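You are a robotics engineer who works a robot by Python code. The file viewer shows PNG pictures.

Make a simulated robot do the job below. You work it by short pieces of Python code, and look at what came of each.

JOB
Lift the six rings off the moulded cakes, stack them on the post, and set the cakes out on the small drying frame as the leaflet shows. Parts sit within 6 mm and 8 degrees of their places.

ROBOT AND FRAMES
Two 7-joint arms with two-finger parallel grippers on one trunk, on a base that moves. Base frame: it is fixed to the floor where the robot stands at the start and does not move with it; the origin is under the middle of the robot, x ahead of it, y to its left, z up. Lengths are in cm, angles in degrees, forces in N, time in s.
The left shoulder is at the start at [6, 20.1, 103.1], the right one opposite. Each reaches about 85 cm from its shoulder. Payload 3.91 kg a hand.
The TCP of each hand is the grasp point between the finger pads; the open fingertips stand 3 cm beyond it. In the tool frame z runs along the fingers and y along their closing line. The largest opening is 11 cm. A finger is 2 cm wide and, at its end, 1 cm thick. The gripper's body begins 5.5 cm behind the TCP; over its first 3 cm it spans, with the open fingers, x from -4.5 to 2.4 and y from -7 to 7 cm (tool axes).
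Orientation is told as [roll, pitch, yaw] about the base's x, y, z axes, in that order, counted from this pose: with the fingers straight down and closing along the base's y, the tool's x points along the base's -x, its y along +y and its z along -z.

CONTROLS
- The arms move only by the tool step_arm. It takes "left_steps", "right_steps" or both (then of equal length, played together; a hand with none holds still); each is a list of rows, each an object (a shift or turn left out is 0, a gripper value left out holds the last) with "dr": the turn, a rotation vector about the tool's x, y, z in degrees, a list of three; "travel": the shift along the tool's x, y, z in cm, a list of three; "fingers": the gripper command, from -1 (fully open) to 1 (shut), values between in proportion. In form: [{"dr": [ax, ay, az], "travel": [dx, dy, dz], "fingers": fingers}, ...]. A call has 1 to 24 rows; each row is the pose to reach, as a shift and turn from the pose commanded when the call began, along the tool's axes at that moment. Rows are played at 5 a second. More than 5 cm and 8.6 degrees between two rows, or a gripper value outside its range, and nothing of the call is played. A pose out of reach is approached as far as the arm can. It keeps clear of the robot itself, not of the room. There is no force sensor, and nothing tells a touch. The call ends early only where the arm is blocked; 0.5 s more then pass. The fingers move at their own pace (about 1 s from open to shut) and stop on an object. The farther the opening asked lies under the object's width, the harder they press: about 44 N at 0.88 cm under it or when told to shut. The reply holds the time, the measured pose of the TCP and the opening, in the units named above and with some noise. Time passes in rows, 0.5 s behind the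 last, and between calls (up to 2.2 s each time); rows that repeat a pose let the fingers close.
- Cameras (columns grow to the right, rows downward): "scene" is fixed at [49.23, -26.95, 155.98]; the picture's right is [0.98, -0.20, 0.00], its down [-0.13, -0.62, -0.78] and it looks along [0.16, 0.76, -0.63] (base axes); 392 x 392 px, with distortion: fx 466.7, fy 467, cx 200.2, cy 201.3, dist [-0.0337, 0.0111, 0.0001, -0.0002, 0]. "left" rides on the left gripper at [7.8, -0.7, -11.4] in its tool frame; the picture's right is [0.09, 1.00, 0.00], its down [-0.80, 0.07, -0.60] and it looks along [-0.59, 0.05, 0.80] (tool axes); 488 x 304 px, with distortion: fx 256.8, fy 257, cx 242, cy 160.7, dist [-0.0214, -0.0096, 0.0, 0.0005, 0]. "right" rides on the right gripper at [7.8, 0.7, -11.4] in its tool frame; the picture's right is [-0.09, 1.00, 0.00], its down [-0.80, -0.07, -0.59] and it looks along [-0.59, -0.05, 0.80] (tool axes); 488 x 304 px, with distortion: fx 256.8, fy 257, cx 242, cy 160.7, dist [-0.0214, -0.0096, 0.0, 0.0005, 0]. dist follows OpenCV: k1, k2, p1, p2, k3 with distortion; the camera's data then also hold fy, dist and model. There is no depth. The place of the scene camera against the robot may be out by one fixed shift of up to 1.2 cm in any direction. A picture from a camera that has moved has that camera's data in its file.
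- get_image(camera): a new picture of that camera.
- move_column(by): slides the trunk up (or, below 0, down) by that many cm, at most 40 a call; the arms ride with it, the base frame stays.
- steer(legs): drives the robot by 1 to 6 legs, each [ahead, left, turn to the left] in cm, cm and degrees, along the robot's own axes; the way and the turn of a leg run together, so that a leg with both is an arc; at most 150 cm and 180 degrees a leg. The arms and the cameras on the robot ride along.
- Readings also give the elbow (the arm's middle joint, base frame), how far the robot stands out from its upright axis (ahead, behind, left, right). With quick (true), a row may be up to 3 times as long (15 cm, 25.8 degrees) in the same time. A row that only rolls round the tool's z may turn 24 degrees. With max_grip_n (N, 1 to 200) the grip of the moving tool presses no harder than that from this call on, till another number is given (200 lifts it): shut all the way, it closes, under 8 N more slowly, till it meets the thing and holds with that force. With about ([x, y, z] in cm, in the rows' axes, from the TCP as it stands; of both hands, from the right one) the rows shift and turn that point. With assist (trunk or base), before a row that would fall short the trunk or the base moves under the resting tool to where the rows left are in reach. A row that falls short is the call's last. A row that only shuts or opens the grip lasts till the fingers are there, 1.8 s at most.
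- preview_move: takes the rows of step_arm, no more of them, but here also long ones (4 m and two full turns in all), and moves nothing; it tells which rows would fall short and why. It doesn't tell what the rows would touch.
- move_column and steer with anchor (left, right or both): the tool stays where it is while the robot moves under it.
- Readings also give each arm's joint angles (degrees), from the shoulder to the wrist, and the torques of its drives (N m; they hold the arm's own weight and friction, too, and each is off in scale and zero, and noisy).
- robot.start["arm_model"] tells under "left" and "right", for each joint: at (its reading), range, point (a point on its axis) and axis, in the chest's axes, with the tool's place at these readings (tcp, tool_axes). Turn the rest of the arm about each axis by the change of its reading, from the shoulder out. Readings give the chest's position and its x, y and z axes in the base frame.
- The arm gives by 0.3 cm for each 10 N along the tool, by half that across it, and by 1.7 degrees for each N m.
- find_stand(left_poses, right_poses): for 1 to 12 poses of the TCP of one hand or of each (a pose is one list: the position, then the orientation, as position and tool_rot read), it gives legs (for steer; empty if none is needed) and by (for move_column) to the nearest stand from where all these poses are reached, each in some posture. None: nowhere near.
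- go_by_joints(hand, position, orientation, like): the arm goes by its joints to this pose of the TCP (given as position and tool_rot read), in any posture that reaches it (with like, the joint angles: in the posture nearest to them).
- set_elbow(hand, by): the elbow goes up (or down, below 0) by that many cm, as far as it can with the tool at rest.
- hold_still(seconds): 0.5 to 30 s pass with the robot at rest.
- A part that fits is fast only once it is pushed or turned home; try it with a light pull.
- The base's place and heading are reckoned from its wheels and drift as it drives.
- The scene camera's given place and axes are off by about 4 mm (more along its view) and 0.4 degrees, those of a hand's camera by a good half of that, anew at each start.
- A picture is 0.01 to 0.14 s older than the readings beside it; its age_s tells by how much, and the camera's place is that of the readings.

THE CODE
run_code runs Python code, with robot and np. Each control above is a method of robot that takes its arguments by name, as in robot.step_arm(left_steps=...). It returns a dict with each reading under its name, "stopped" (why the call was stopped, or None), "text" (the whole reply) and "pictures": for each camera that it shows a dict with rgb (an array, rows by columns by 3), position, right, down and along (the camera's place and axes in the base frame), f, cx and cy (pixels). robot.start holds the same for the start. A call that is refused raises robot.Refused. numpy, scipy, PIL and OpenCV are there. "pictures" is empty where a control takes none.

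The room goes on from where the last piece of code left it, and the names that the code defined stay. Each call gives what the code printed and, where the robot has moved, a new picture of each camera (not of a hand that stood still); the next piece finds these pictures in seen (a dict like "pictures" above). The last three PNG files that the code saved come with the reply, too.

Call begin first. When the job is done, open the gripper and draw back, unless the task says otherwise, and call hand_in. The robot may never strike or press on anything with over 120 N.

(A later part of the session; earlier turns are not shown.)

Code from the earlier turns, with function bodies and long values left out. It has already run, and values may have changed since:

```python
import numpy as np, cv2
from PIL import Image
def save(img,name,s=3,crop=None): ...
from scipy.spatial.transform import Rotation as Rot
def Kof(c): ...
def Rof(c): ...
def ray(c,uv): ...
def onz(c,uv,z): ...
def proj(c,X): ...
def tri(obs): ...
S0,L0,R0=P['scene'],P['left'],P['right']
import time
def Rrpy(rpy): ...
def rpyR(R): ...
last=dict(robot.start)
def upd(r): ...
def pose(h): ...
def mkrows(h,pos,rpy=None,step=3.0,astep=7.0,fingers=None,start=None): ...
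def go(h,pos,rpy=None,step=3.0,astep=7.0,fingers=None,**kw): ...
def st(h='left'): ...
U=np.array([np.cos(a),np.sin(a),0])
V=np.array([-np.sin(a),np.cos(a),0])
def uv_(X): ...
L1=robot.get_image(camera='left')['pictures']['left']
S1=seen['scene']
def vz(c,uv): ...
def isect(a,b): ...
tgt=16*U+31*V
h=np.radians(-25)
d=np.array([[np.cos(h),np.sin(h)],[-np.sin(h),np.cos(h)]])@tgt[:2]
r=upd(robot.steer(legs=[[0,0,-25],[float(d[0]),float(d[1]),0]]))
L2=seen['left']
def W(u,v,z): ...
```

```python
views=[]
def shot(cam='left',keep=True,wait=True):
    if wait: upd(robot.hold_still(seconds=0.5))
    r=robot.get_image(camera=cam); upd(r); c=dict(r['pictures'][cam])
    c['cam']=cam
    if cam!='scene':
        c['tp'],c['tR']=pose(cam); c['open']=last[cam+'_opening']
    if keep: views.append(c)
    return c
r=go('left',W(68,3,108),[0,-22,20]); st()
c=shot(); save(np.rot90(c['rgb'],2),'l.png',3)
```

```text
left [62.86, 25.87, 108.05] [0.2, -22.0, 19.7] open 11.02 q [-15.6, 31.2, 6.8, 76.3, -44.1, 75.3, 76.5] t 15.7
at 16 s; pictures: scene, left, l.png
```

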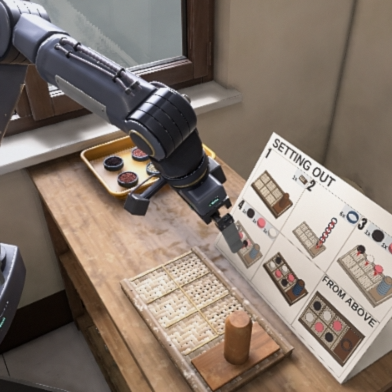

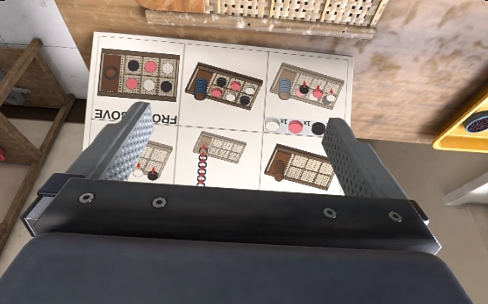

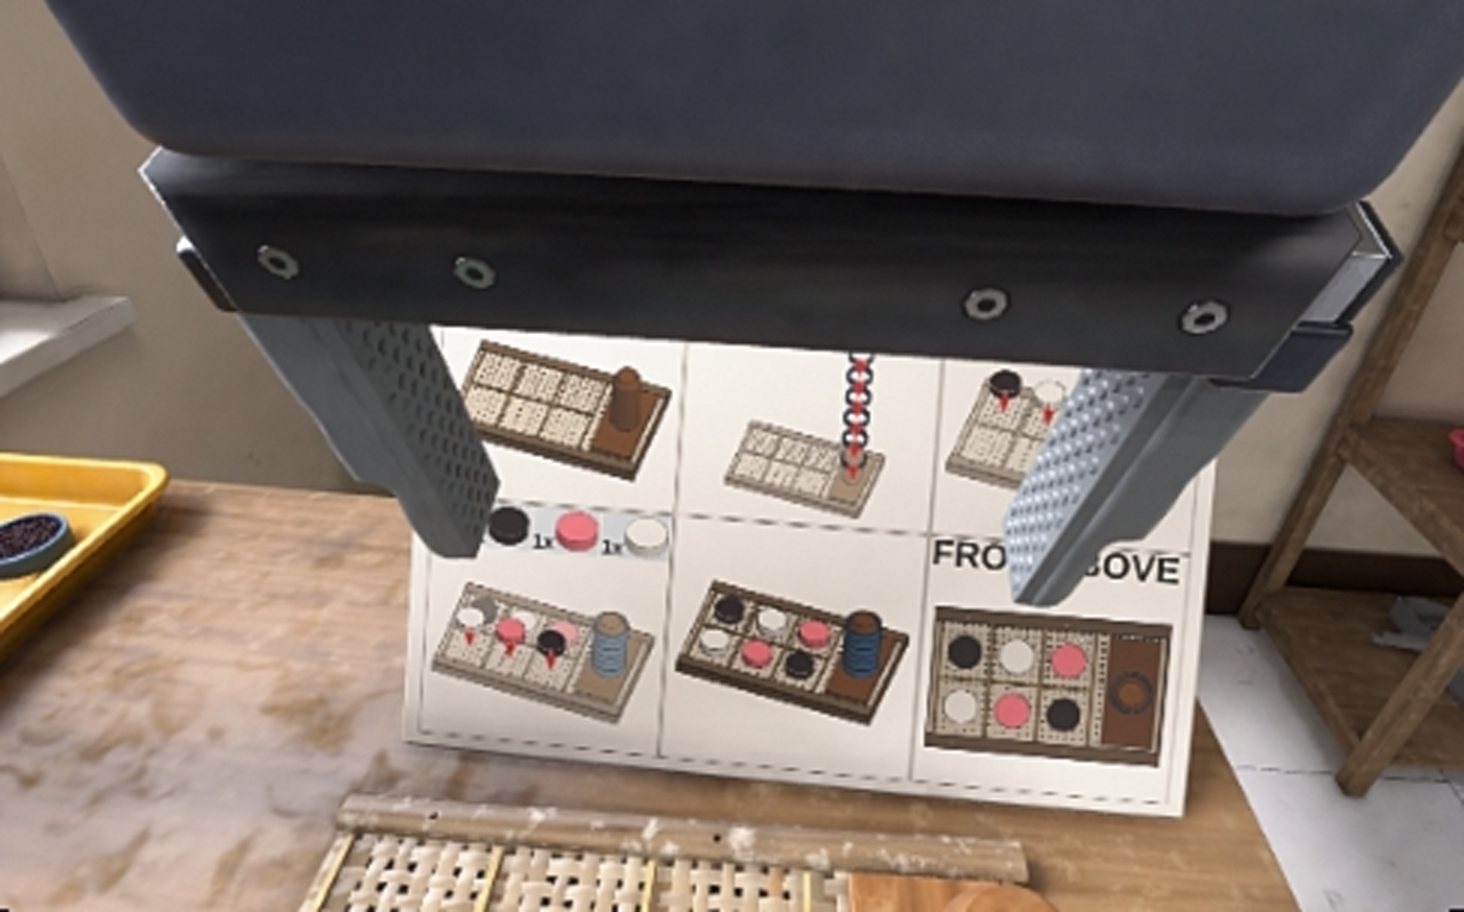

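```python
r=go('left',W(74,-9,101),[0,-12,20]); st()
c=shot(); save(np.rot90(c['rgb'],2),'l.png',3)
r=go('left',W(74,2,112),[0,-42,20]); st()
c=shot(); save(np.rot90(c['rgb'],2),'l2.png',3)
```

```text
left [72.77, 16.51, 100.9] [0.0, -11.8, 19.9] open 11.02 q [-12.8, 64.7, 7.9, 27.4, -36.8, 88.0, 61.5] t 17.9
left [68.8, 27.04, 112.03] [-0.6, -42.4, 20.2] open 11.02 q [-21.7, 32.1, -1.8, 74.4, -60.3, 69.3, 81.0] t 20.0
at 20 s; pictures: scene, left, l.png, l2.png
```

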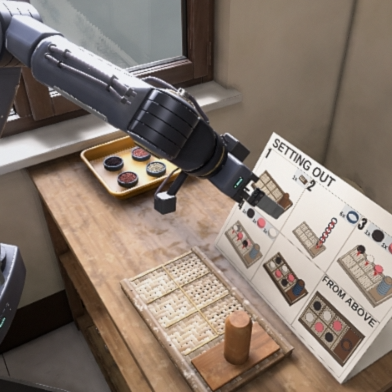

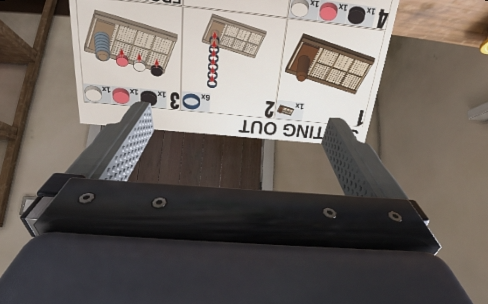

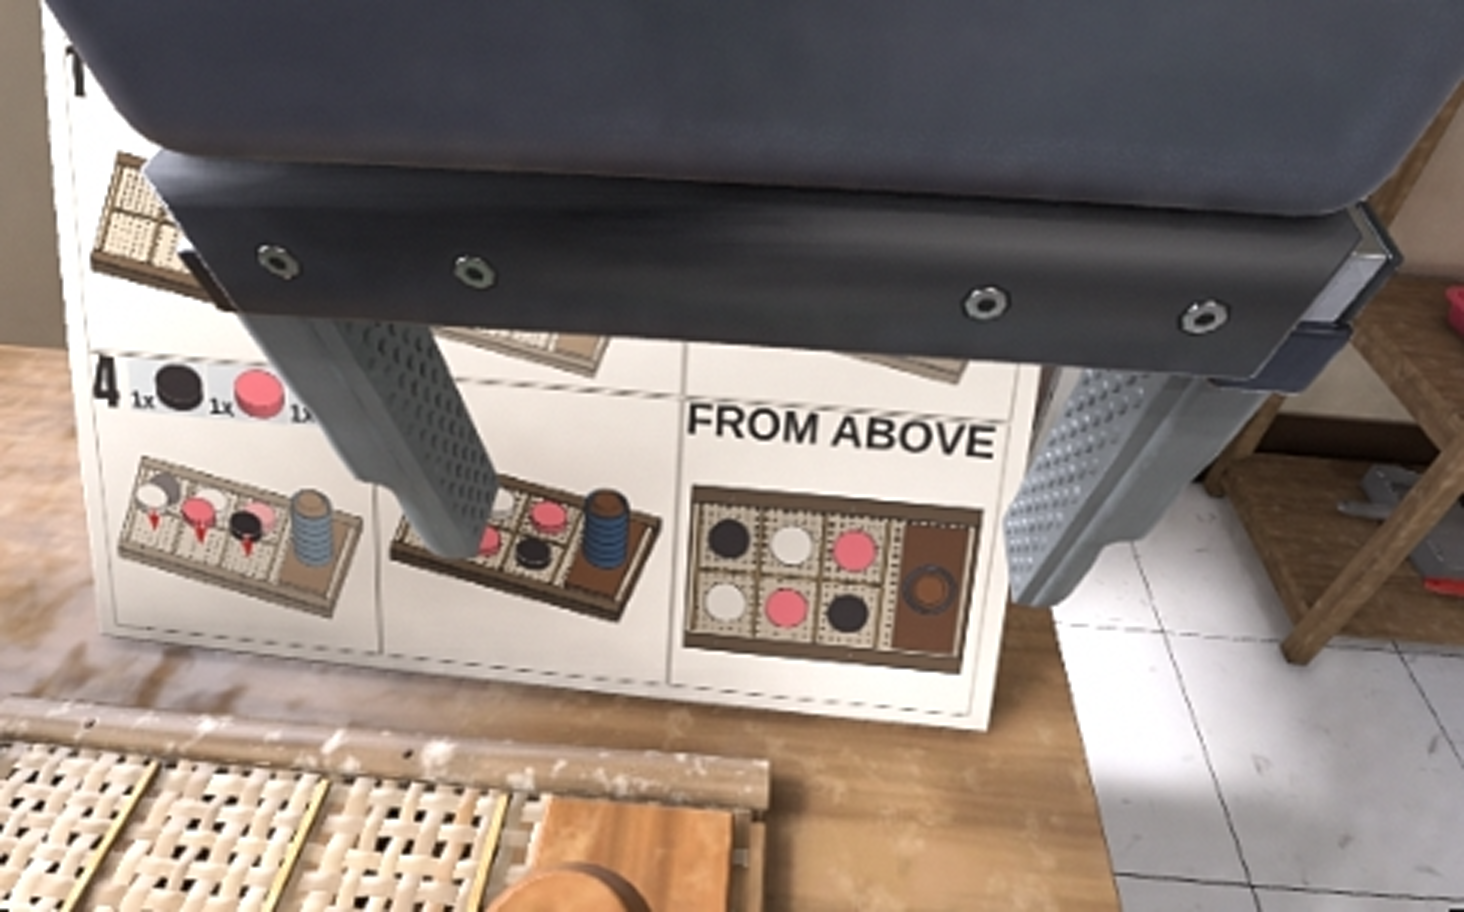

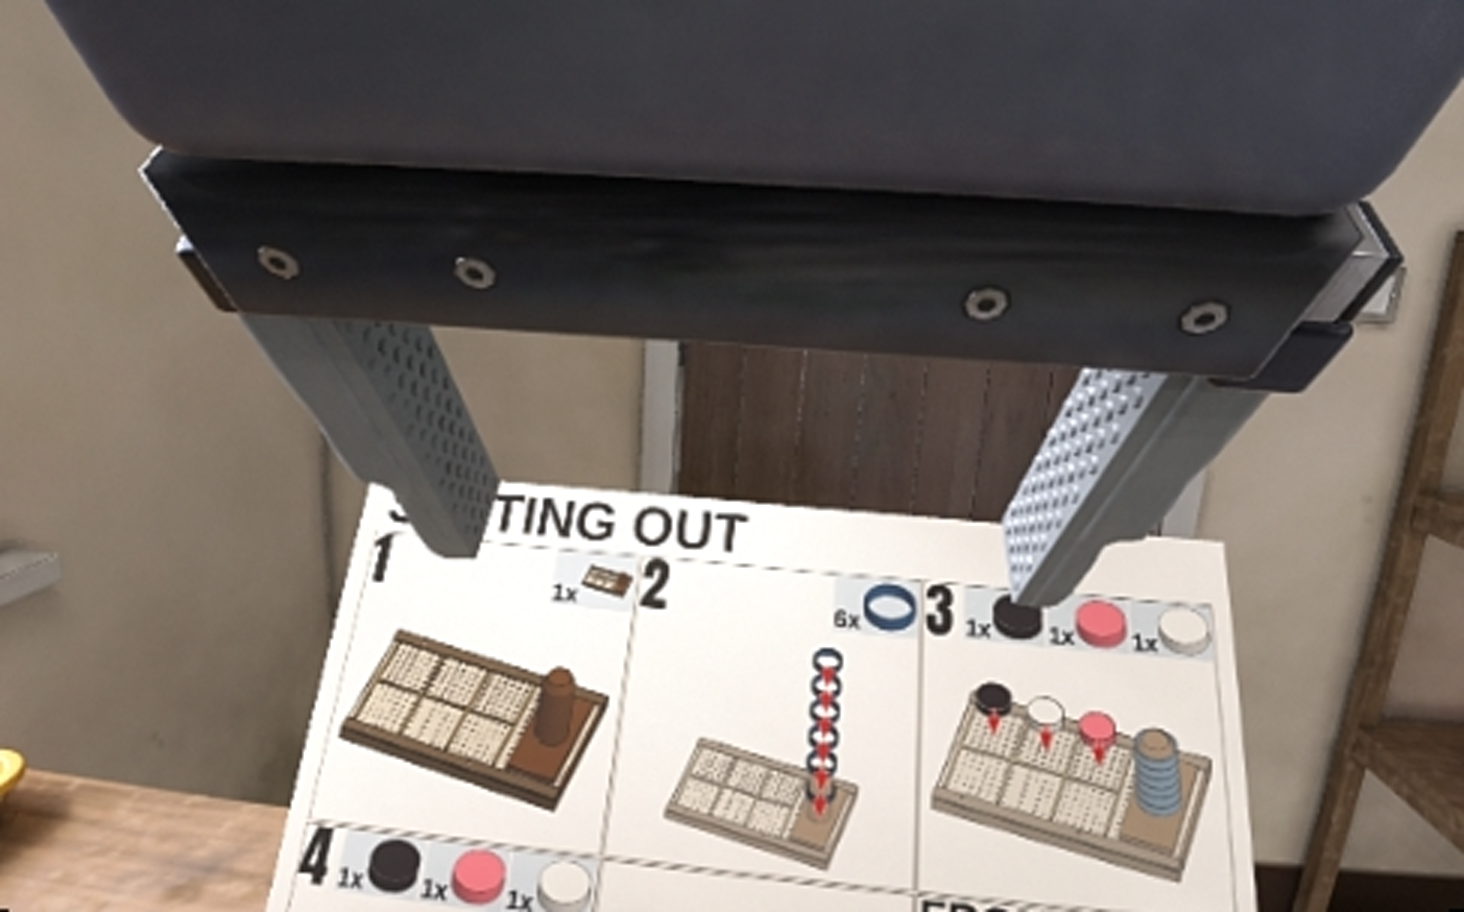

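```python
views=[]
plan=[(W(64,12,100),[0,0,20]),(W(62,10,96),[0,10,20]),(W(66,17,96),[0,0,-20]),(W(68,16,100),[0,0,-60]),(W(66,6,101),[0,0,-30]),(W(63,-2,102),[0,0,20]),(W(60,-4,99),[0,0,20]),(W(66,-4,102),[0,0,60]),(W(67,6,100),[0,0,90])]
for p,o in plan:
    r=go('left',p,o,astep=8)
    if r['stopped']: break
    c=shot(); st()
def sheet(cs,name,cols=3,crop=(0,0,488,200),s=1):
    ims=[cv2.resize(np.ascontiguousarray(c['rgb'][crop[1]:crop[3],crop[0]:crop[2]]),None,fx=s,fy=s,interpolation=cv2.INTER_CUBIC) for c in cs]
    while len(ims)%cols: ims.append(np.zeros_like(ims[0]))
    Image.fromarray(np.vstack([np.hstack(ims[i:i+cols]) for i in range(0,len(ims),cols)])).save(name)
sheet(views,'sheet.png')
```

```text
left [56.0, 32.97, 100.23] [0.3, 0.2, 20.4] open 11.02 q [-4.0, 23.3, 5.2, 93.9, -23.7, 68.2, 64.6] t 22.8
left [55.03, 30.39, 96.04] [0.0, 10.2, 20.0] open 11.02 q [-0.6, 30.4, 6.6, 92.1, -16.5, 67.3, 61.0] t 24.1
left [56.3, 38.4, 95.88] [0.2, -0.1, -20.1] open 11.02 q [9.9, 21.8, 11.2, 101.7, -28.4, 60.2, 21.0] t 26.2
left [58.68, 38.11, 100.02] [-0.1, -0.1, -60.1] open 11.02 q [14.0, 22.2, 18.3, 93.1, -28.7, 69.4, -20.3] t 28.1
left [60.16, 27.84, 100.79] [0.0, 0.0, -29.6] open 11.02 q [-0.3, 33.6, 15.4, 79.6, -29.1, 74.8, 19.0] t 29.8
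left [59.72, 19.36, 102.16] [0.0, -0.3, 19.8] open 11.02 q [-15.0, 42.2, 5.5, 66.7, -23.4, 79.0, 70.6] t 32.2
left [58.05, 16.83, 98.89] [0.2, 0.1, 19.8] open 11.02 q [-17.1, 45.5, 5.3, 68.8, -23.3, 74.9, 74.4] t 33.5
left [63.38, 18.53, 102.04] [0.0, 0.4, 60.3] open 11.02 q [-17.0, 48.2, -2.2, 55.3, -17.5, 82.2, 104.5] t 35.6
left [61.06, 28.13, 100.13] [-0.2, -0.2, 89.8] open 11.02 q [-15.9, 34.3, -10.5, 78.6, -15.2, 70.5, 127.7] t 37.4
at 37 s; pictures: scene, left, sheet.png
```

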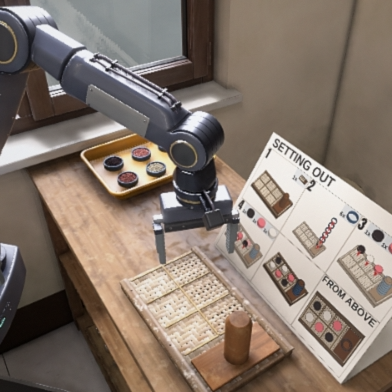

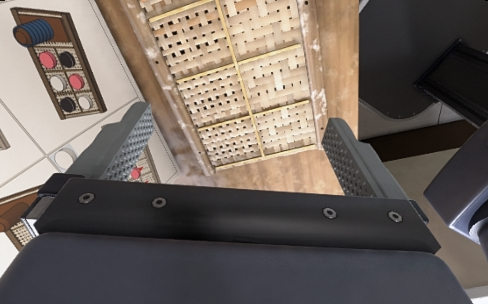

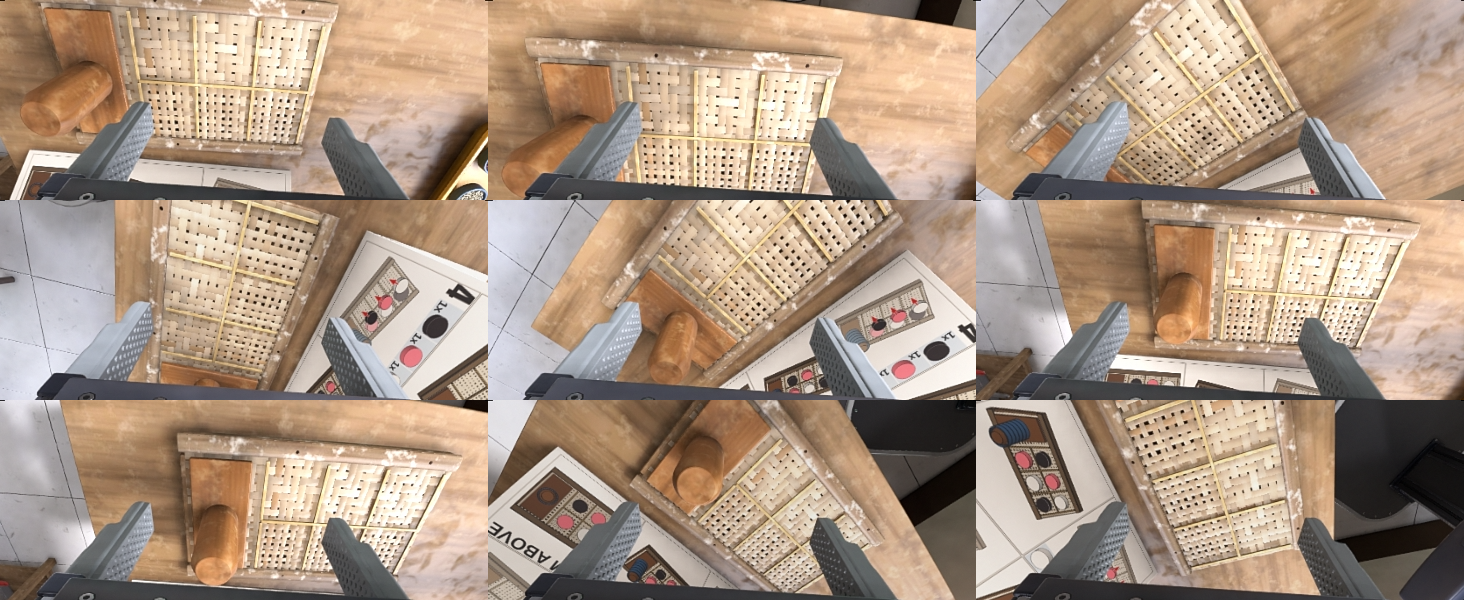

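```python
r=go('left',W(70,30,102),[0,0,60])
plan=[(W(76,55,98),[0,0,60]),(W(80,56,96),[0,0,110]),(W(74,60,96),[0,0,20]),(W(82,60,94),[0,0,20]),(W(80,62,96),[0,0,-20]),(W(72,58,91),[0,0,20]),(W(88,59,92),[0,0,40])]
n0=len(views)
for p,o in plan:
    r=go('left',p,o,astep=8)
    if r['stopped']: break
    c=shot(); st()
sheet(views[n0:],'sheet.png')
```

```text
left [52.83, 77.74, 97.97] [0.0, 0.1, 60.0] open 11.02 q [33.1, 11.9, -32.1, 89.2, -2.9, 62.6, 22.7] t 43.0
left [56.32, 79.73, 95.89] [0.0, 0.0, 109.7] open 11.02 q [33.2, 20.9, -36.8, 80.9, 4.8, 63.6, 67.7] t 45.2
left [49.33, 81.49, 96.09] [0.4, 0.0, 20.1] open 11.02 q [47.4, 11.5, -24.9, 90.8, -2.1, 59.5, -24.5] t 48.4
left [56.94, 84.27, 94.07] [-0.4, -0.3, 20.3] open 11.02 q [49.4, 25.3, -23.1, 73.0, 3.3, 64.6, -24.1] t 50.0
left [54.08, 85.56, 95.88] [-0.2, 0.0, -20.0] open 11.02 q [56.1, 21.0, -16.5, 74.9, -0.7, 66.1, -65.0] t 52.0
left [48.1, 78.84, 91.0] [0.2, 0.1, 19.7] open 11.02 q [47.3, 12.9, -23.8, 100.3, -2.5, 48.9, -23.1] t 54.1
left [62.92, 85.3, 91.99] [-0.3, 0.0, 40.0] open 11.02 q [49.1, 36.2, -24.2, 58.0, 7.0, 69.5, -2.6] t 56.3
at 56 s; pictures: scene, left, sheet.png
```

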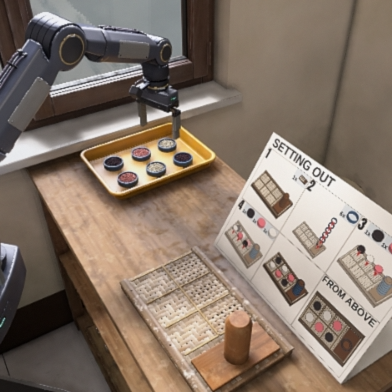

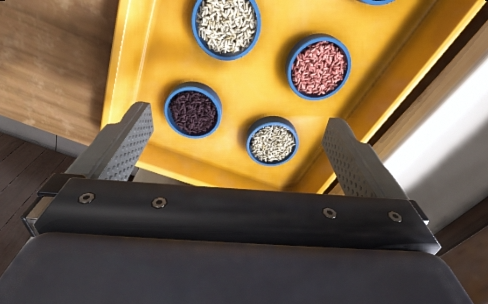

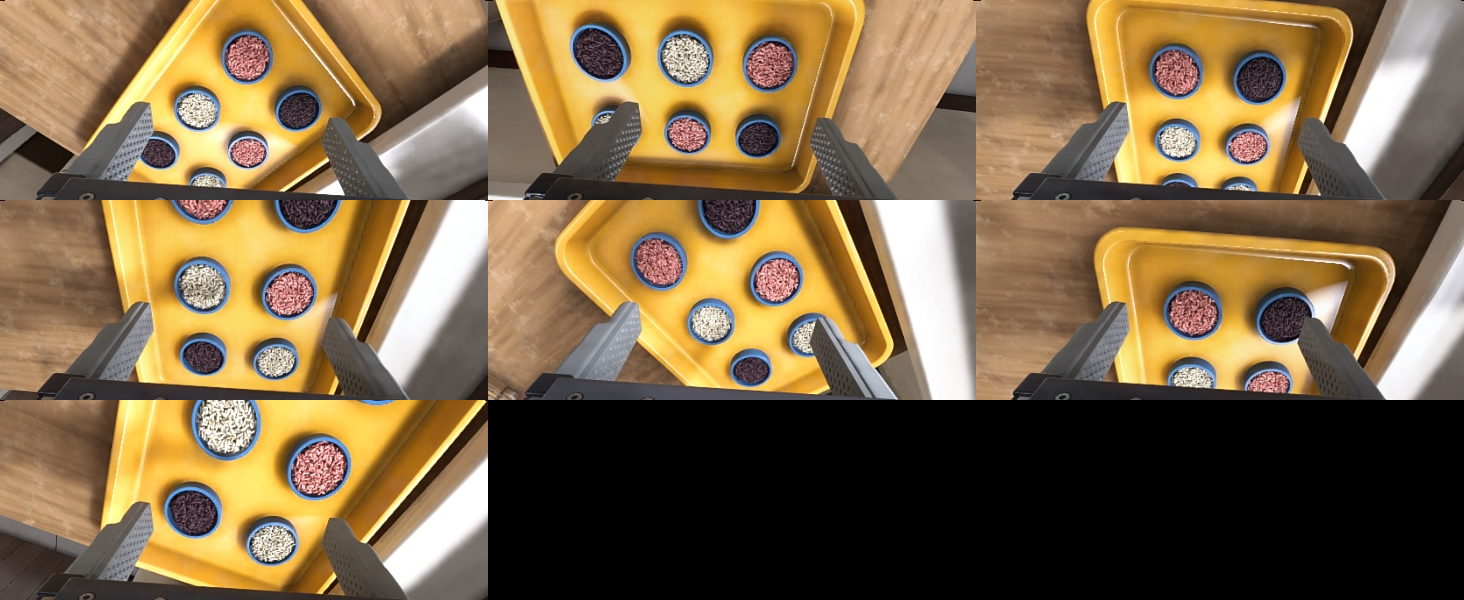

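```python
import pickle
from scipy.optimize import least_squares
from scipy.sparse import lil_matrix
gm=np.full((304,488),255,np.uint8)
cv2.fillPoly(gm,[np.array([(0,304),(0,230),(14,210),(35,178),(60,165),(100,120),(134,96),(156,98),(160,135),(136,176),(335,187),(316,143),(326,112),(346,112),(376,140),(412,192),(430,196),(450,245),(488,290),(488,304)])],0)
def ortho(c,z,u0,u1,v0,v1,res=0.05,mask=None,Z=None):
    # rows: u decreasing (far at top), cols: v decreasing (left at left)
    us=np.arange(u1,u0,-res);vs=np.arange(v1,v0,-res)
    uu,vv=np.meshgrid(us,vs,indexing='ij')
    X=uu[...,None]*U+vv[...,None]*V+np.array([0,0,z])
    Y=(X-c['position'])@Rof(c); x=Y[...,0]/Y[...,2];y=Y[...,1]/Y[...,2];r2=x*x+y*y
    k1,k2,p1,p2,k3=c['dist'];f=1+k1*r2+k2*r2*r2
    mx=(c['f']*(x*f+2*p1*x*y+p2*(r2+2*x*x))+c['cx']).astype(np.float32);my=(c['fy']*(y*f+p1*(r2+2*y*y)+2*p2*x*y)+c['cy']).astype(np.float32)
    bad=(r2>1.8)|(Y[...,2]<0); mx[bad]=-100
    im=cv2.remap(np.ascontiguousarray(c['rgb']),mx,my,cv2.INTER_CUBIC)
    m=cv2.remap(mask if mask is not None else np.full(c['rgb'].shape[:2],255,np.uint8),mx,my,cv2.INTER_NEAREST)
    return im,m,mx,my
def tracks_for(idx,z,box,res=0.06,half=11,srch=16,thr=0.8,vs=None,maxc=120):
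    vs=vs or views
    O={i:ortho(vs[i],z,*box,res=res,mask=gm if vs[i]['cam']=='left' else None) for i in idx}
    G={i:cv2.cvtColor(O[i][0],cv2.COLOR_RGB2GRAY).astype(np.float32) for i in idx}
    G={i:cv2.GaussianBlur(g,(0,0),1.0)-cv2.GaussianBlur(g,(0,0),8) for i,g in G.items()}
    M={i:cv2.erode(O[i][1],np.ones((2*half+5,2*half+5),np.uint8),borderValue=0) for i in idx}
    out=[];taken=np.full(G[idx[0]].shape,255,np.uint8)
    for i in idx:
        pts=cv2.goodFeaturesToTrack(G[i],maxc,0.02,14,mask=M[i]&taken,blockSize=9)
        if pts is None: continue
        for x,y in pts.reshape(-1,2).astype(int):
            if min(x,y)<half+srch or y+half+srch>=G[i].shape[0] or x+half+srch>=G[i].shape[1]: continue
            T=G[i][y-half:y+half+1,x-half:x+half+1]
            tr={i:np.array([O[i][2][y,x],O[i][3][y,x]],float)}
            for j in idx:
                if j==i or not M[j][y,x]: continue
                S=cv2.matchTemplate(G[j][y-half-srch:y+half+srch+1,x-half-srch:x+half+srch+1],T,cv2.TM_CCOEFF_NORMED)
                _,mv,_,(a_,b_)=cv2.minMaxLoc(S)
                if mv<thr or a_ in(0,2*srch) or b_ in(0,2*srch): continue
                S2=S.copy();S2[max(0,b_-4):b_+5,max(0,a_-4):a_+5]=-1
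                if S2.max()>mv-0.08: continue
                dx=0.5*(S[b_,a_-1]-S[b_,a_+1])/(S[b_,a_-1]-2*mv+S[b_,a_+1]);dy=0.5*(S[b_-1,a_]-S[b_+1,a_])/(S[b_-1,a_]-2*mv+S[b_+1,a_])
                px,py=x+a_-srch+dx,y+b_-srch+dy
                if not M[j][int(py),int(px)]: continue
                tr[j]=np.array([cv2.getRectSubPix(O[j][k],(1,1),(float(px),float(py)))[0,0] for k in (2,3)],float)
            if len(tr)>=3:
                out.append(tr);cv2.circle(taken,(int(x),int(y)),10,0,-1)
    return out
TF=tracks_for(list(range(9)),79.5,(50,84,-14,34))
TT=tracks_for(list(range(9,16)),79.5,(60,100,42,76),thr=0.7)
print(len(TF),len(TT))
for T in (TF,TT):
    Xs=[];es=[]
    for tr in T:
        X,e=tri([(views[i],uv) for i,uv in tr.items()]);Xs.append(uv_(X));es.append(np.abs(e).max())
    Xs=np.array(Xs);print(np.percentile(Xs[:,2],[5,25,50,75,95]),np.percentile(es,[25,50,75,90]))
for c in views[:4]: print(c['tR'].T@(c['position']-c['tp']),(c['tR'].T@Rof(c)).T.ravel())
```

```text
485 153
[79.19 79.41 79.5  79.79 80.07] [1.2 1.7 2.1 2.5]
[79.3  79.38 79.43 79.5  79.59] [1.  1.2 1.4 1.7]
[  7.86  -0.72 -11.34] [ 0.09  1.   -0.   -0.8   0.07 -0.59 -0.59  0.05  0.8 ]
[  7.82  -0.6  -11.26] [ 0.09  1.    0.   -0.8   0.07 -0.6  -0.59  0.05  0.8 ]
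[  7.61  -0.79 -11.35] [ 0.09  1.    0.   -0.8   0.07 -0.59 -0.59  0.05  0.8 ]
[  7.71  -0.75 -11.42] [ 0.09  1.    0.   -0.8   0.07 -0.59 -0.59  0.05  0.8 ]
at 56 s; pictures: none, as the robot has not moved
```

```python
for i in range(4):
    c=shot(keep=False,wait=False); print(c['position'],c['tp'],last['left_tool_rot'],c['along']*100,c['tR'].T@(c['position']-c['tp']))
A=np.array([c['tR'].T@(c['position']-c['tp']) for c in views]);print(A,A.mean(0))
B=Rot.from_matrix([c['tR'].T@Rof(c) for c in views]);Bm=B.mean();print((Bm.inv()*B).as_rotvec(degrees=True))
```

```text
[ 57.18  79.89 103.33] [62.92 85.3  91.99] [-0.3, 0.0, 40.0] [ 42.21  41.87 -80.4 ] [  7.87  -0.51 -11.34]
[ 57.18  79.89 103.33] [62.92 85.3  91.99] [-0.3, 0.0, 40.0] [ 42.21  41.87 -80.4 ] [  7.87  -0.51 -11.34]
[ 57.18  79.89 103.33] [62.92 85.3  91.99] [-0.3, 0.0, 40.0] [ 42.21  41.87 -80.4 ] [  7.87  -0.51 -11.34]
[ 57.18  79.89 103.33] [62.92 85.3  91.99] [-0.3, 0.0, 40.0] [ 42.21  41.87 -80.4 ] [  7.87  -0.51 -11.34]
[[  7.86  -0.72 -11.34]
 [  7.82  -0.6  -11.26]
 [  7.61  -0.79 -11.35]
 [  7.71  -0.75 -11.42]
 [  7.69  -0.69 -11.5 ]
 [  7.58  -0.73 -11.51]
 [  7.88  -0.74 -11.36]
 [  7.82  -0.76 -11.23]
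 [  7.7   -0.68 -11.47]
 [  7.76  -0.73 -11.5 ]
 [  7.75  -0.68 -11.51]
 [  7.88  -0.6  -11.55]
 [  7.76  -0.67 -11.45]
 [  7.66  -0.66 -11.52]
 [  7.86  -0.76 -11.37]
 [  7.87  -0.51 -11.34]] [  7.76  -0.69 -11.42]
[[ 0.04  0.04  0.17]
 [-0.09 -0.05 -0.  ]
 [ 0.1  -0.08 -0.08]
 [ 0.03  0.02 -0.12]
 [-0.14 -0.06 -0.01]
 [-0.02 -0.06 -0.02]
 [ 0.09  0.01  0.02]
 [-0.01  0.05 -0.15]
 [-0.05 -0.01  0.01]
 [-0.07  0.16  0.07]
 [-0.09 -0.02 -0.07]
 [ 0.02 -0.05 -0.12]
 [ 0.15  0.01  0.1 ]
 [ 0.1  -0.1   0.12]
 [-0.04  0.04  0.  ]
 [-0.01  0.08  0.07]]
at 56 s; pictures: none, as the robot has not moved
```

```python
mt=A.mean(0);mR=Bm.as_matrix()
def pj(Y,c):
    x=Y[...,0]/Y[...,2];y=Y[...,1]/Y[...,2];r2=x*x+y*y
    k1,k2,p1,p2,k3=c['dist'];f=1+k1*r2+k2*r2*r2
    return np.stack([c['f']*(x*f+2*p1*x*y+p2*(r2+2*x*x))+c['cx'],c['fy']*(y*f+p1*(r2+2*y*y)+2*p2*x*y)+c['cy']],-1)
def BA(T,vs,src='cam',sp=0.08,sr=0.1,he0=np.zeros(6),hesig=(0.3,0.4)):
    nv=len(vs)
    if src=='cam': P0=np.array([c['position'] for c in vs]);R0s=np.array([Rof(c) for c in vs])
    else: P0=np.array([c['tp']+c['tR']@mt for c in vs]);R0s=np.array([c['tR']@mR for c in vs])
    R0s=Rot.from_matrix(R0s).as_matrix()
    X0=np.array([tri([(vs[i],uv) for i,uv in tr.items()])[0] for tr in T])
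    vi=np.array([i for tr in T for i in tr]);pi=np.array([k for k,tr in enumerate(T) for i in tr]);ob=np.array([uv for tr in T for uv in tr.values()])
    def cams(x):
        he=x[:6];d=x[6:6+6*nv].reshape(nv,6)
        Rr=Rot.from_rotvec(d[:,3:],degrees=True).as_matrix()@R0s@Rot.from_rotvec(he[3:],degrees=True).as_matrix()
        return P0+d[:,:3]+R0s@he[:3],Rr
    def f(x):
        Pp,Rr=cams(x);X=x[6+6*nv:].reshape(-1,3)
        Y=np.einsum('nij,ni->nj',Rr[vi],X[pi]-Pp[vi]);e=(pj(Y,vs[0])-ob)/0.3
        n=np.linalg.norm(e,axis=1,keepdims=True)+1e-9; e=e/n*np.sqrt(np.log1p(n*n/2)*2)
        d=x[6:6+6*nv].reshape(nv,6)/np.array([sp]*3+[sr]*3)
        return np.r_[e.ravel(),d.ravel(),(x[:6]-he0)/np.repeat(hesig,3)]
    x=np.r_[he0,np.zeros(6*nv),X0.ravel()]
    J=lil_matrix((2*len(vi)+6*nv+6,len(x)),dtype=int)
    for k in range(len(vi)):
        J[2*k:2*k+2,:6]=1;J[2*k:2*k+2,6+6*vi[k]:12+6*vi[k]]=1;J[2*k:2*k+2,6+6*nv+3*pi[k]:9+6*nv+3*pi[k]]=1
    for k in range(6*nv): J[2*len(vi)+k,6+k]=1
    for k in range(6): J[2*len(vi)+6*nv+k,k]=1
    from scipy.optimize._numdiff import approx_derivative,group_columns
    import scipy.sparse as sps, scipy.sparse.linalg as spl
    J=J.tocsr();g=group_columns(J);lam=1e-3;r=f(x)
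    for it in range(40):
        Jm=approx_derivative(f,x,method='2-point',abs_step=1e-5,sparsity=(J,g));H=(Jm.T@Jm).tocsc()
        dx=spl.spsolve(H+lam*sps.eye(len(x),format='csc'),-Jm.T@r);r2=f(x+dx)
        if r2@r2<r@r:
            done=r@r-r2@r2<1e-2;x=x+dx;r=r2;lam/=3
            if done:break
        else: lam=lam*10+1
    cov=np.array([spl.spsolve(H+1e-6*sps.eye(len(x),format='csc'),np.eye(len(x))[k])[k] for k in range(6)])
    Pp,Rr=cams(x);X=x[6+6*nv:].reshape(-1,3)
    e=pj(np.einsum('nij,ni->nj',Rr[vi],X[pi]-Pp[vi]),vs[0])-ob
    d=x[6:6+6*nv].reshape(nv,6)
    print(src,'he',x[:6],'sd',np.sqrt(cov),'med err',np.median(np.linalg.norm(e,axis=1)),'per-view rms',np.sqrt((d**2).mean(0)))
    return x[:6],Pp,Rr,X,d
t0=time.time()
b1=BA(TF+TT,views,'cam');print(b1[4]);b2=BA(TF+TT,views,'tcp');print(b2[4]);print(time.time()-t0)
```

```text
cam he [ 0.05 -0.05 -0.3  -0.26  0.29 -0.13] sd [0.06 0.16 0.21 0.06 0.12 0.15] med err 0.10389255798854757 per-view rms [0.06 0.04 0.06 0.05 0.03 0.04]
[[ 0.06 -0.09  0.05 -0.07 -0.07  0.02]
 [ 0.06  0.02  0.02 -0.03 -0.01  0.03]
 [-0.06  0.08  0.02  0.01 -0.01 -0.01]
 [ 0.04  0.01 -0.03 -0.05  0.   -0.05]
 [-0.06  0.   -0.01  0.04  0.06  0.01]
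 [-0.09  0.03 -0.15  0.03  0.    0.03]
 [ 0.12 -0.01  0.05  0.04  0.02  0.06]
 [-0.03 -0.01  0.09  0.11  0.02 -0.1 ]
 [-0.03 -0.02 -0.04 -0.07 -0.03  0.03]
 [-0.02  0.01 -0.07  0.    0.   -0.03]
 [-0.01 -0.01  0.02 -0.04  0.01  0.03]
 [-0.    0.05 -0.04  0.05  0.    0.03]
 [ 0.05  0.   -0.02 -0.01  0.   -0.05]
 [-0.05 -0.04  0.02 -0.03  0.01 -0.01]
 [-0.04  0.    0.07  0.01  0.02  0.04]
 [ 0.07 -0.01  0.03  0.   -0.04  0.01]]
tcp he [ 0.11 -0.04 -0.16 -0.29  0.14 -0.03] sd [0.06 0.16 0.21 0.06 0.12 0.15] med err 0.10456889243724939 per-view rms [0.04 0.05 0.05 0.04 0.05 0.06]
[[-0.01 -0.12  0.01  0.    0.03 -0.1 ]
 [ 0.01  0.1  -0.05  0.01 -0.02 -0.  ]
 [ 0.03 -0.02 -0.03 -0.07  0.04  0.  ]
 [ 0.01  0.03 -0.01 -0.06  0.01  0.04]
 [-0.02  0.02  0.11 -0.01 -0.04 -0.02]
 [ 0.03  0.08 -0.05  0.05 -0.07  0.01]
 [-0.01 -0.04  0.03  0.04  0.12  0.05]
 [-0.03 -0.05 -0.05  0.05 -0.02  0.04]
 [-0.    0.03  0.05 -0.03 -0.04  0.01]
 [ 0.02  0.03 -0.05  0.05  0.01 -0.01]
 [ 0.05  0.01  0.08 -0.02 -0.07  0.08]
 [-0.05  0.06  0.02  0.02 -0.02  0.11]
 [ 0.04 -0.01 -0.04 -0.01  0.05 -0.11]
 [ 0.04 -0.05  0.04  0.   -0.04 -0.13]
 [-0.03 -0.04  0.01 -0.03  0.02  0.04]
 [-0.08  0.01 -0.05 -0.    0.04  0.02]]
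6.2564167976379395
at 56 s; pictures: none, as the robot has not moved
```

```python
def avgcam(c):
    c=dict(c)
    if 'raw' in c: return c
    c['raw']=(np.array(c['position']),Rof(c))
    c['position']=(np.array(c['position'])+c['tp']+c['tR']@mt)/2
    R=Rot.from_matrix([Rof(c),c['tR']@mR]).mean().as_matrix()
    c['right'],c['down'],c['along']=R.T
    return c
va=[avgcam(c) for c in views]
b3=BA(TF+TT,va,'cam',sp=0.05,sr=0.06)
HE=b3[0]
def setcam(c,p,R):
    c=dict(c);c['position']=p;c['right'],c['down'],c['along']=R.T;return c
vb=[setcam(c,p,R) for c,p,R in zip(va,b3[1],b3[2])]
XX=np.array([uv_(x) for x in b3[3]])
import matplotlib
```

```text
cam he [ 0.07  0.01 -0.32 -0.27  0.24 -0.1 ] sd [0.04 0.14 0.18 0.04 0.08 0.1 ] med err 0.10504491802668592 per-view rms [0.02 0.04 0.04 0.03 0.02 0.03]
Traceback (most recent call last):
  File "code17", line 17, in <module>
    import matplotlib
ModuleNotFoundError: No module named 'matplotlib'
at 56 s; pictures: none, as the robot has not moved
```

```python
def mosaic(cs,z,box,res=0.03):
    O=[ortho(c,z,*box,res=res,mask=gm) for c in cs]
    st_=np.array([np.where(o[1][...,None]>0,o[0].astype(np.float32),np.nan) for o in O])
    return np.nan_to_num(np.nanmedian(st_,0)).astype(np.uint8)
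import warnings;warnings.filterwarnings('ignore')
box=(52,82,-14,30)
im=mosaic(vb[:9],79.6,box); im0=im.copy()
for x in XX[:len(TF)][::2]:
    p=(int((box[3]-x[1])/.03),int((box[1]-x[0])/.03));cv2.putText(im,'%.1f'%(x[2]-70),p,0,0.45,(0,0,255),1)
Image.fromarray(im).save('a.png')
Image.fromarray(im0).save('b.png')
save(vb[15]['rgb'],'c.png',4,(100,0,380,200))
```

```text
at 56 s; pictures: a.png, b.png, c.png
```

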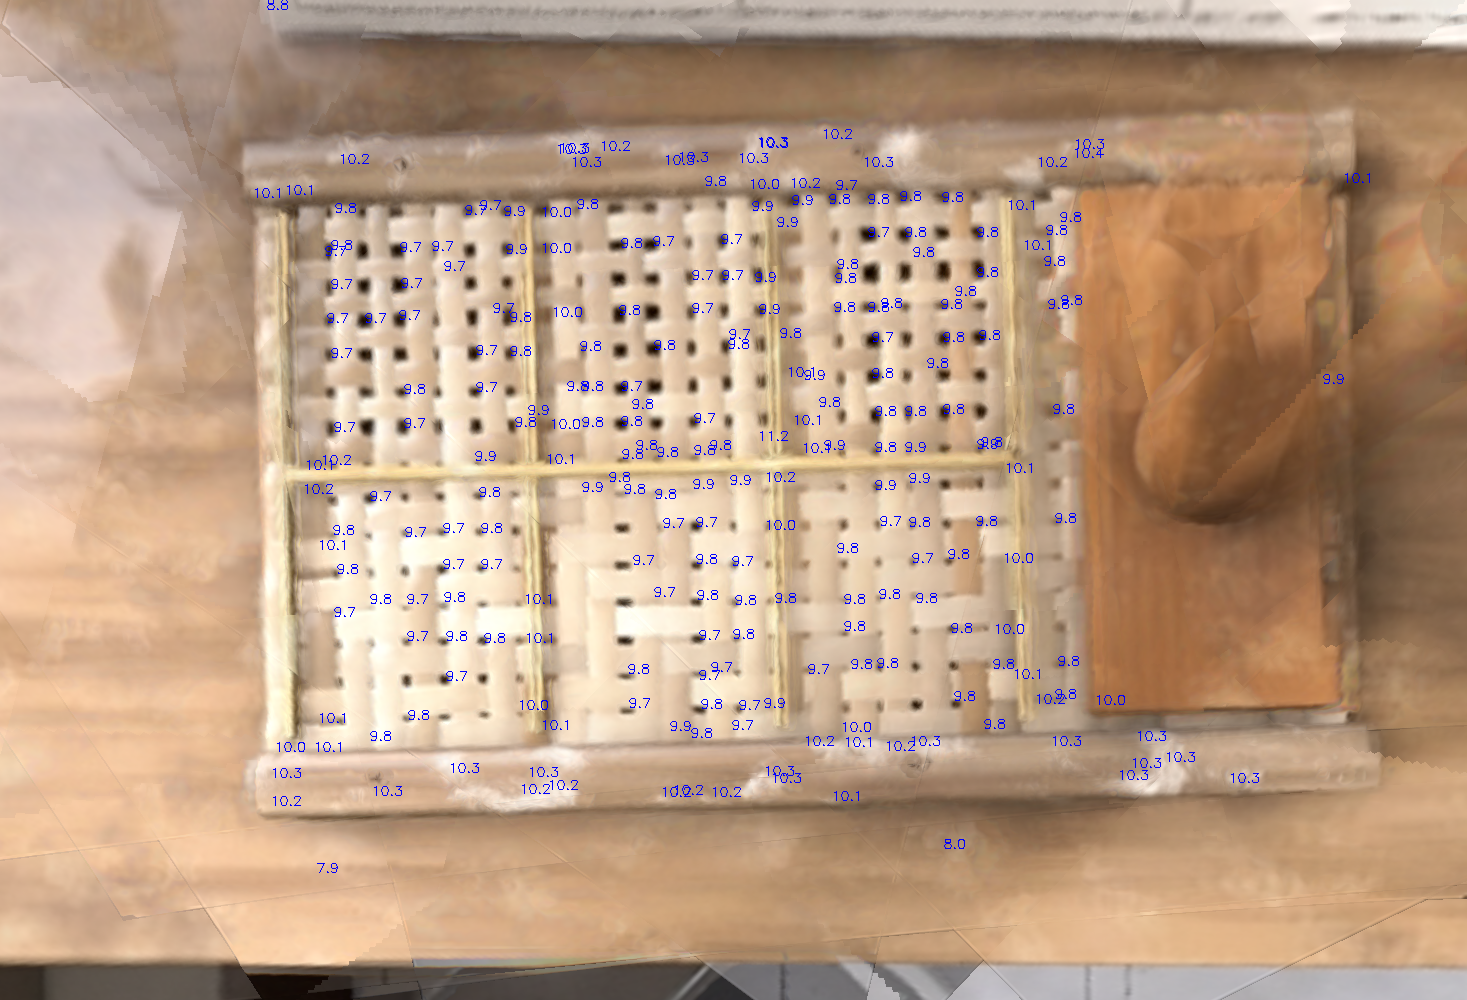

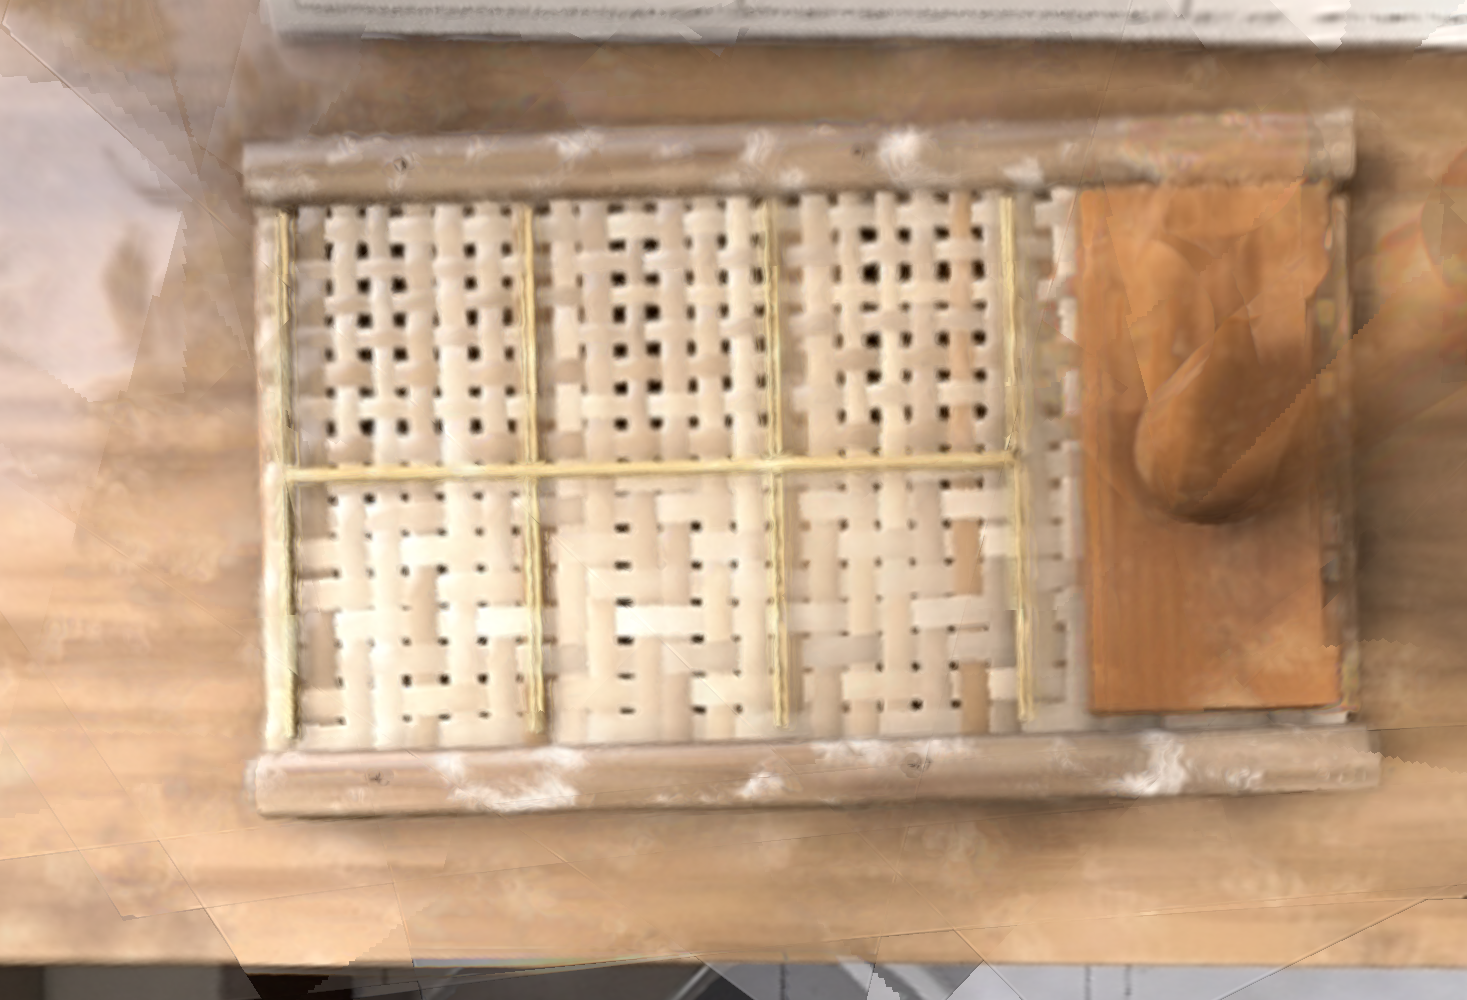

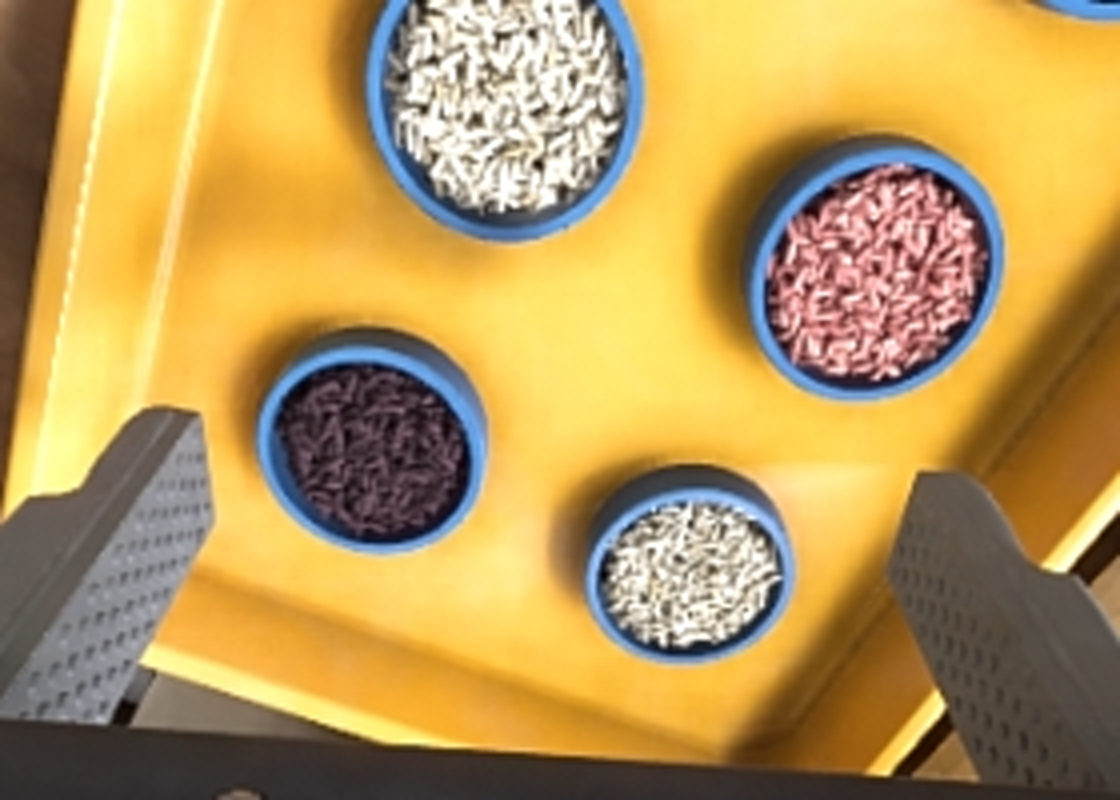

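```python
from scipy.ndimage import map_coordinates
def pjw(c,X): return pj((np.asarray(X)-c['position'])@Rof(c),c)
def circ(cu,cv_,z,r,th): return W(cu,cv_,z)+r*(np.cos(th)[:,None]*U+np.sin(th)[:,None]*V)
def edge_along(img,p,n,L=4,sign=1,mask=None,ming=8):
    # subpixel place of the steepest rise (sign=1) or fall along n
    s=np.arange(-L,L+.01,.25);q=p[:,None,:]+s[None,:,None]*n[:,None,:]
    val=map_coordinates(img,[q[...,1],q[...,0]],order=1,mode='nearest')
    g=(val[:,4:]-val[:,:-4]);g=np.abs(g) if sign==0 else sign*g;sm=s[2:-2];k=g.argmax(1);gmx=g.max(1)
    w=np.clip(g-0.6*gmx[:,None],0,None)*(np.abs(np.arange(len(sm))[None]-k[:,None])<=5)
    off=(w*sm).sum(1)/(w.sum(1)+1e-9)
    ok=(gmx>ming)&(k>0)&(k<len(sm)-1)&(q[...,0].min(1)>1)&(q[...,0].max(1)<img.shape[1]-2)&(q[...,1].min(1)>1)&(q[...,1].max(1)<img.shape[0]-2)
    if mask is not None: ok&=map_coordinates(mask,[q[...,1],q[...,0]],order=0,mode='nearest').min(1)>0
    return p+off[:,None]*n,ok
def normals(c,cu,cv_,z,r,th):
    p=pjw(c,circ(cu,cv_,z,r,th));t=pjw(c,circ(cu,cv_,z,r,th+1e-3))-p;n=np.c_[t[:,1],-t[:,0]];n/=np.linalg.norm(n,axis=1,keepdims=True)
    n*=np.sign(((p-pjw(c,W(cu,cv_,z)))*n).sum(1))[:,None];return p,n
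def facing(c,cu,cv_,r,th):
    d=uv_(c['position'])[:2]-[cu,cv_];return np.cos(th)*d[0]+np.sin(th)*d[1]-r
TH=np.linspace(0,2*np.pi,72,endpoint=False)
init=[]
for a_,b_ in [((3,(1178-976,72)),None)]: pass
c=vb[11];print([uv_(onz(c,p,80)) for p in [(200,73),(284,79),(201,141),(271,146)]]);c=vb[15];print([uv_(onz(c,p,80)) for p in [(193,112),(272,144)]])
C0=[uv_(onz(vb[11],p,80))[:2] for p in [(200,73),(284,79),(201,141),(271,146)]]+[uv_(onz(vb[15],p,80))[:2] for p in [(193,112),(272,144)]]
x=np.r_[np.ravel(C0),2.6,79.9,78.4]
for it,L in enumerate([6,4,3,2.5,2.5]):
    obs=[]
    for c in vb[9:16]:
        img=c['rgb'].astype(np.float32);img=(img[...,0]-img[...,2])
        for k in range(6):
            cu,cv_=x[2*k:2*k+2];f=facing(c,cu,cv_,x[12],TH)
            for zi,sel in ((13,f<-0.5),(14,f>1.5)):
                if sel.sum()==0: continue
                th=TH[sel];p,n=normals(c,cu,cv_,x[zi],x[12],th);e,ok=edge_along(img,p,n,L,1,gm,25)
                if ok.sum(): obs.append((c,k,zi,th[ok],e[ok],n[ok]))
    F=lambda x:np.concatenate([((pjw(c,circ(x[2*k],x[2*k+1],x[zi],x[12],th))-e)*n).sum(1) for c,k,zi,th,e,n in obs])
    s=least_squares(F,x,loss='soft_l1',f_scale=0.3);x=s.x;print(x,np.median(np.abs(s.fun)),len(s.fun))
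RING=x[:12].reshape(6,2).copy();rr=x[12:].copy()
im=mosaic(vb[9:16],x[13],(62,104,44,82),res=0.035)
for cu,cv_ in RING: cv2.circle(im,(int((82-cv_)/.035),int((104-cu)/.035)),int(x[12]/.035),(255,0,0),1)
Image.fromarray(im).save('a.png')
XT=XX[len(TF):]
for k in range(6):
    m=np.linalg.norm(XT[:,:2]-RING[k],axis=1)<1.7;print(k,m.sum(),np.median(XT[m,2]))
```

```text
[array([75.36, 55.93, 80.  ]), array([75.15, 65.1 , 80.  ]), array([84.06, 56.08, 80.  ]), array([83.99, 65.13, 80.  ])]
[array([93.29, 56.19, 80.  ]), array([93.22, 65.26, 80.  ])]
[75.58 55.9  75.42 65.12 84.6  56.05 84.42 65.29 93.65 56.23 93.46 65.45  2.85 79.86 78.24] 0.20536261974306647 1838
[75.58 55.88 75.42 65.12 84.64 56.05 84.46 65.29 93.68 56.21 93.5  65.46  2.89 79.77 78.21] 0.11403209226997837 1996
[75.58 55.87 75.41 65.12 84.64 56.04 84.46 65.29 93.69 56.21 93.52 65.46  2.9  79.74 78.21] 0.08717996078767201 1961
[75.58 55.87 75.4  65.12 84.64 56.03 84.46 65.28 93.69 56.2  93.52 65.46  2.91 79.73 78.21] 0.08479965273088065 1942
[75.58 55.87 75.4  65.12 84.64 56.03 84.46 65.28 93.69 56.2  93.52 65.46  2.91 79.73 78.21] 0.08411810445048427 1941
0 15 79.58064747811085
1 13 79.57686384441536
2 15 79.59122179299004
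3 13 79.59583578528077
4 12 79.62399708140794
5 0 nan
at 56 s; pictures: a.png
```

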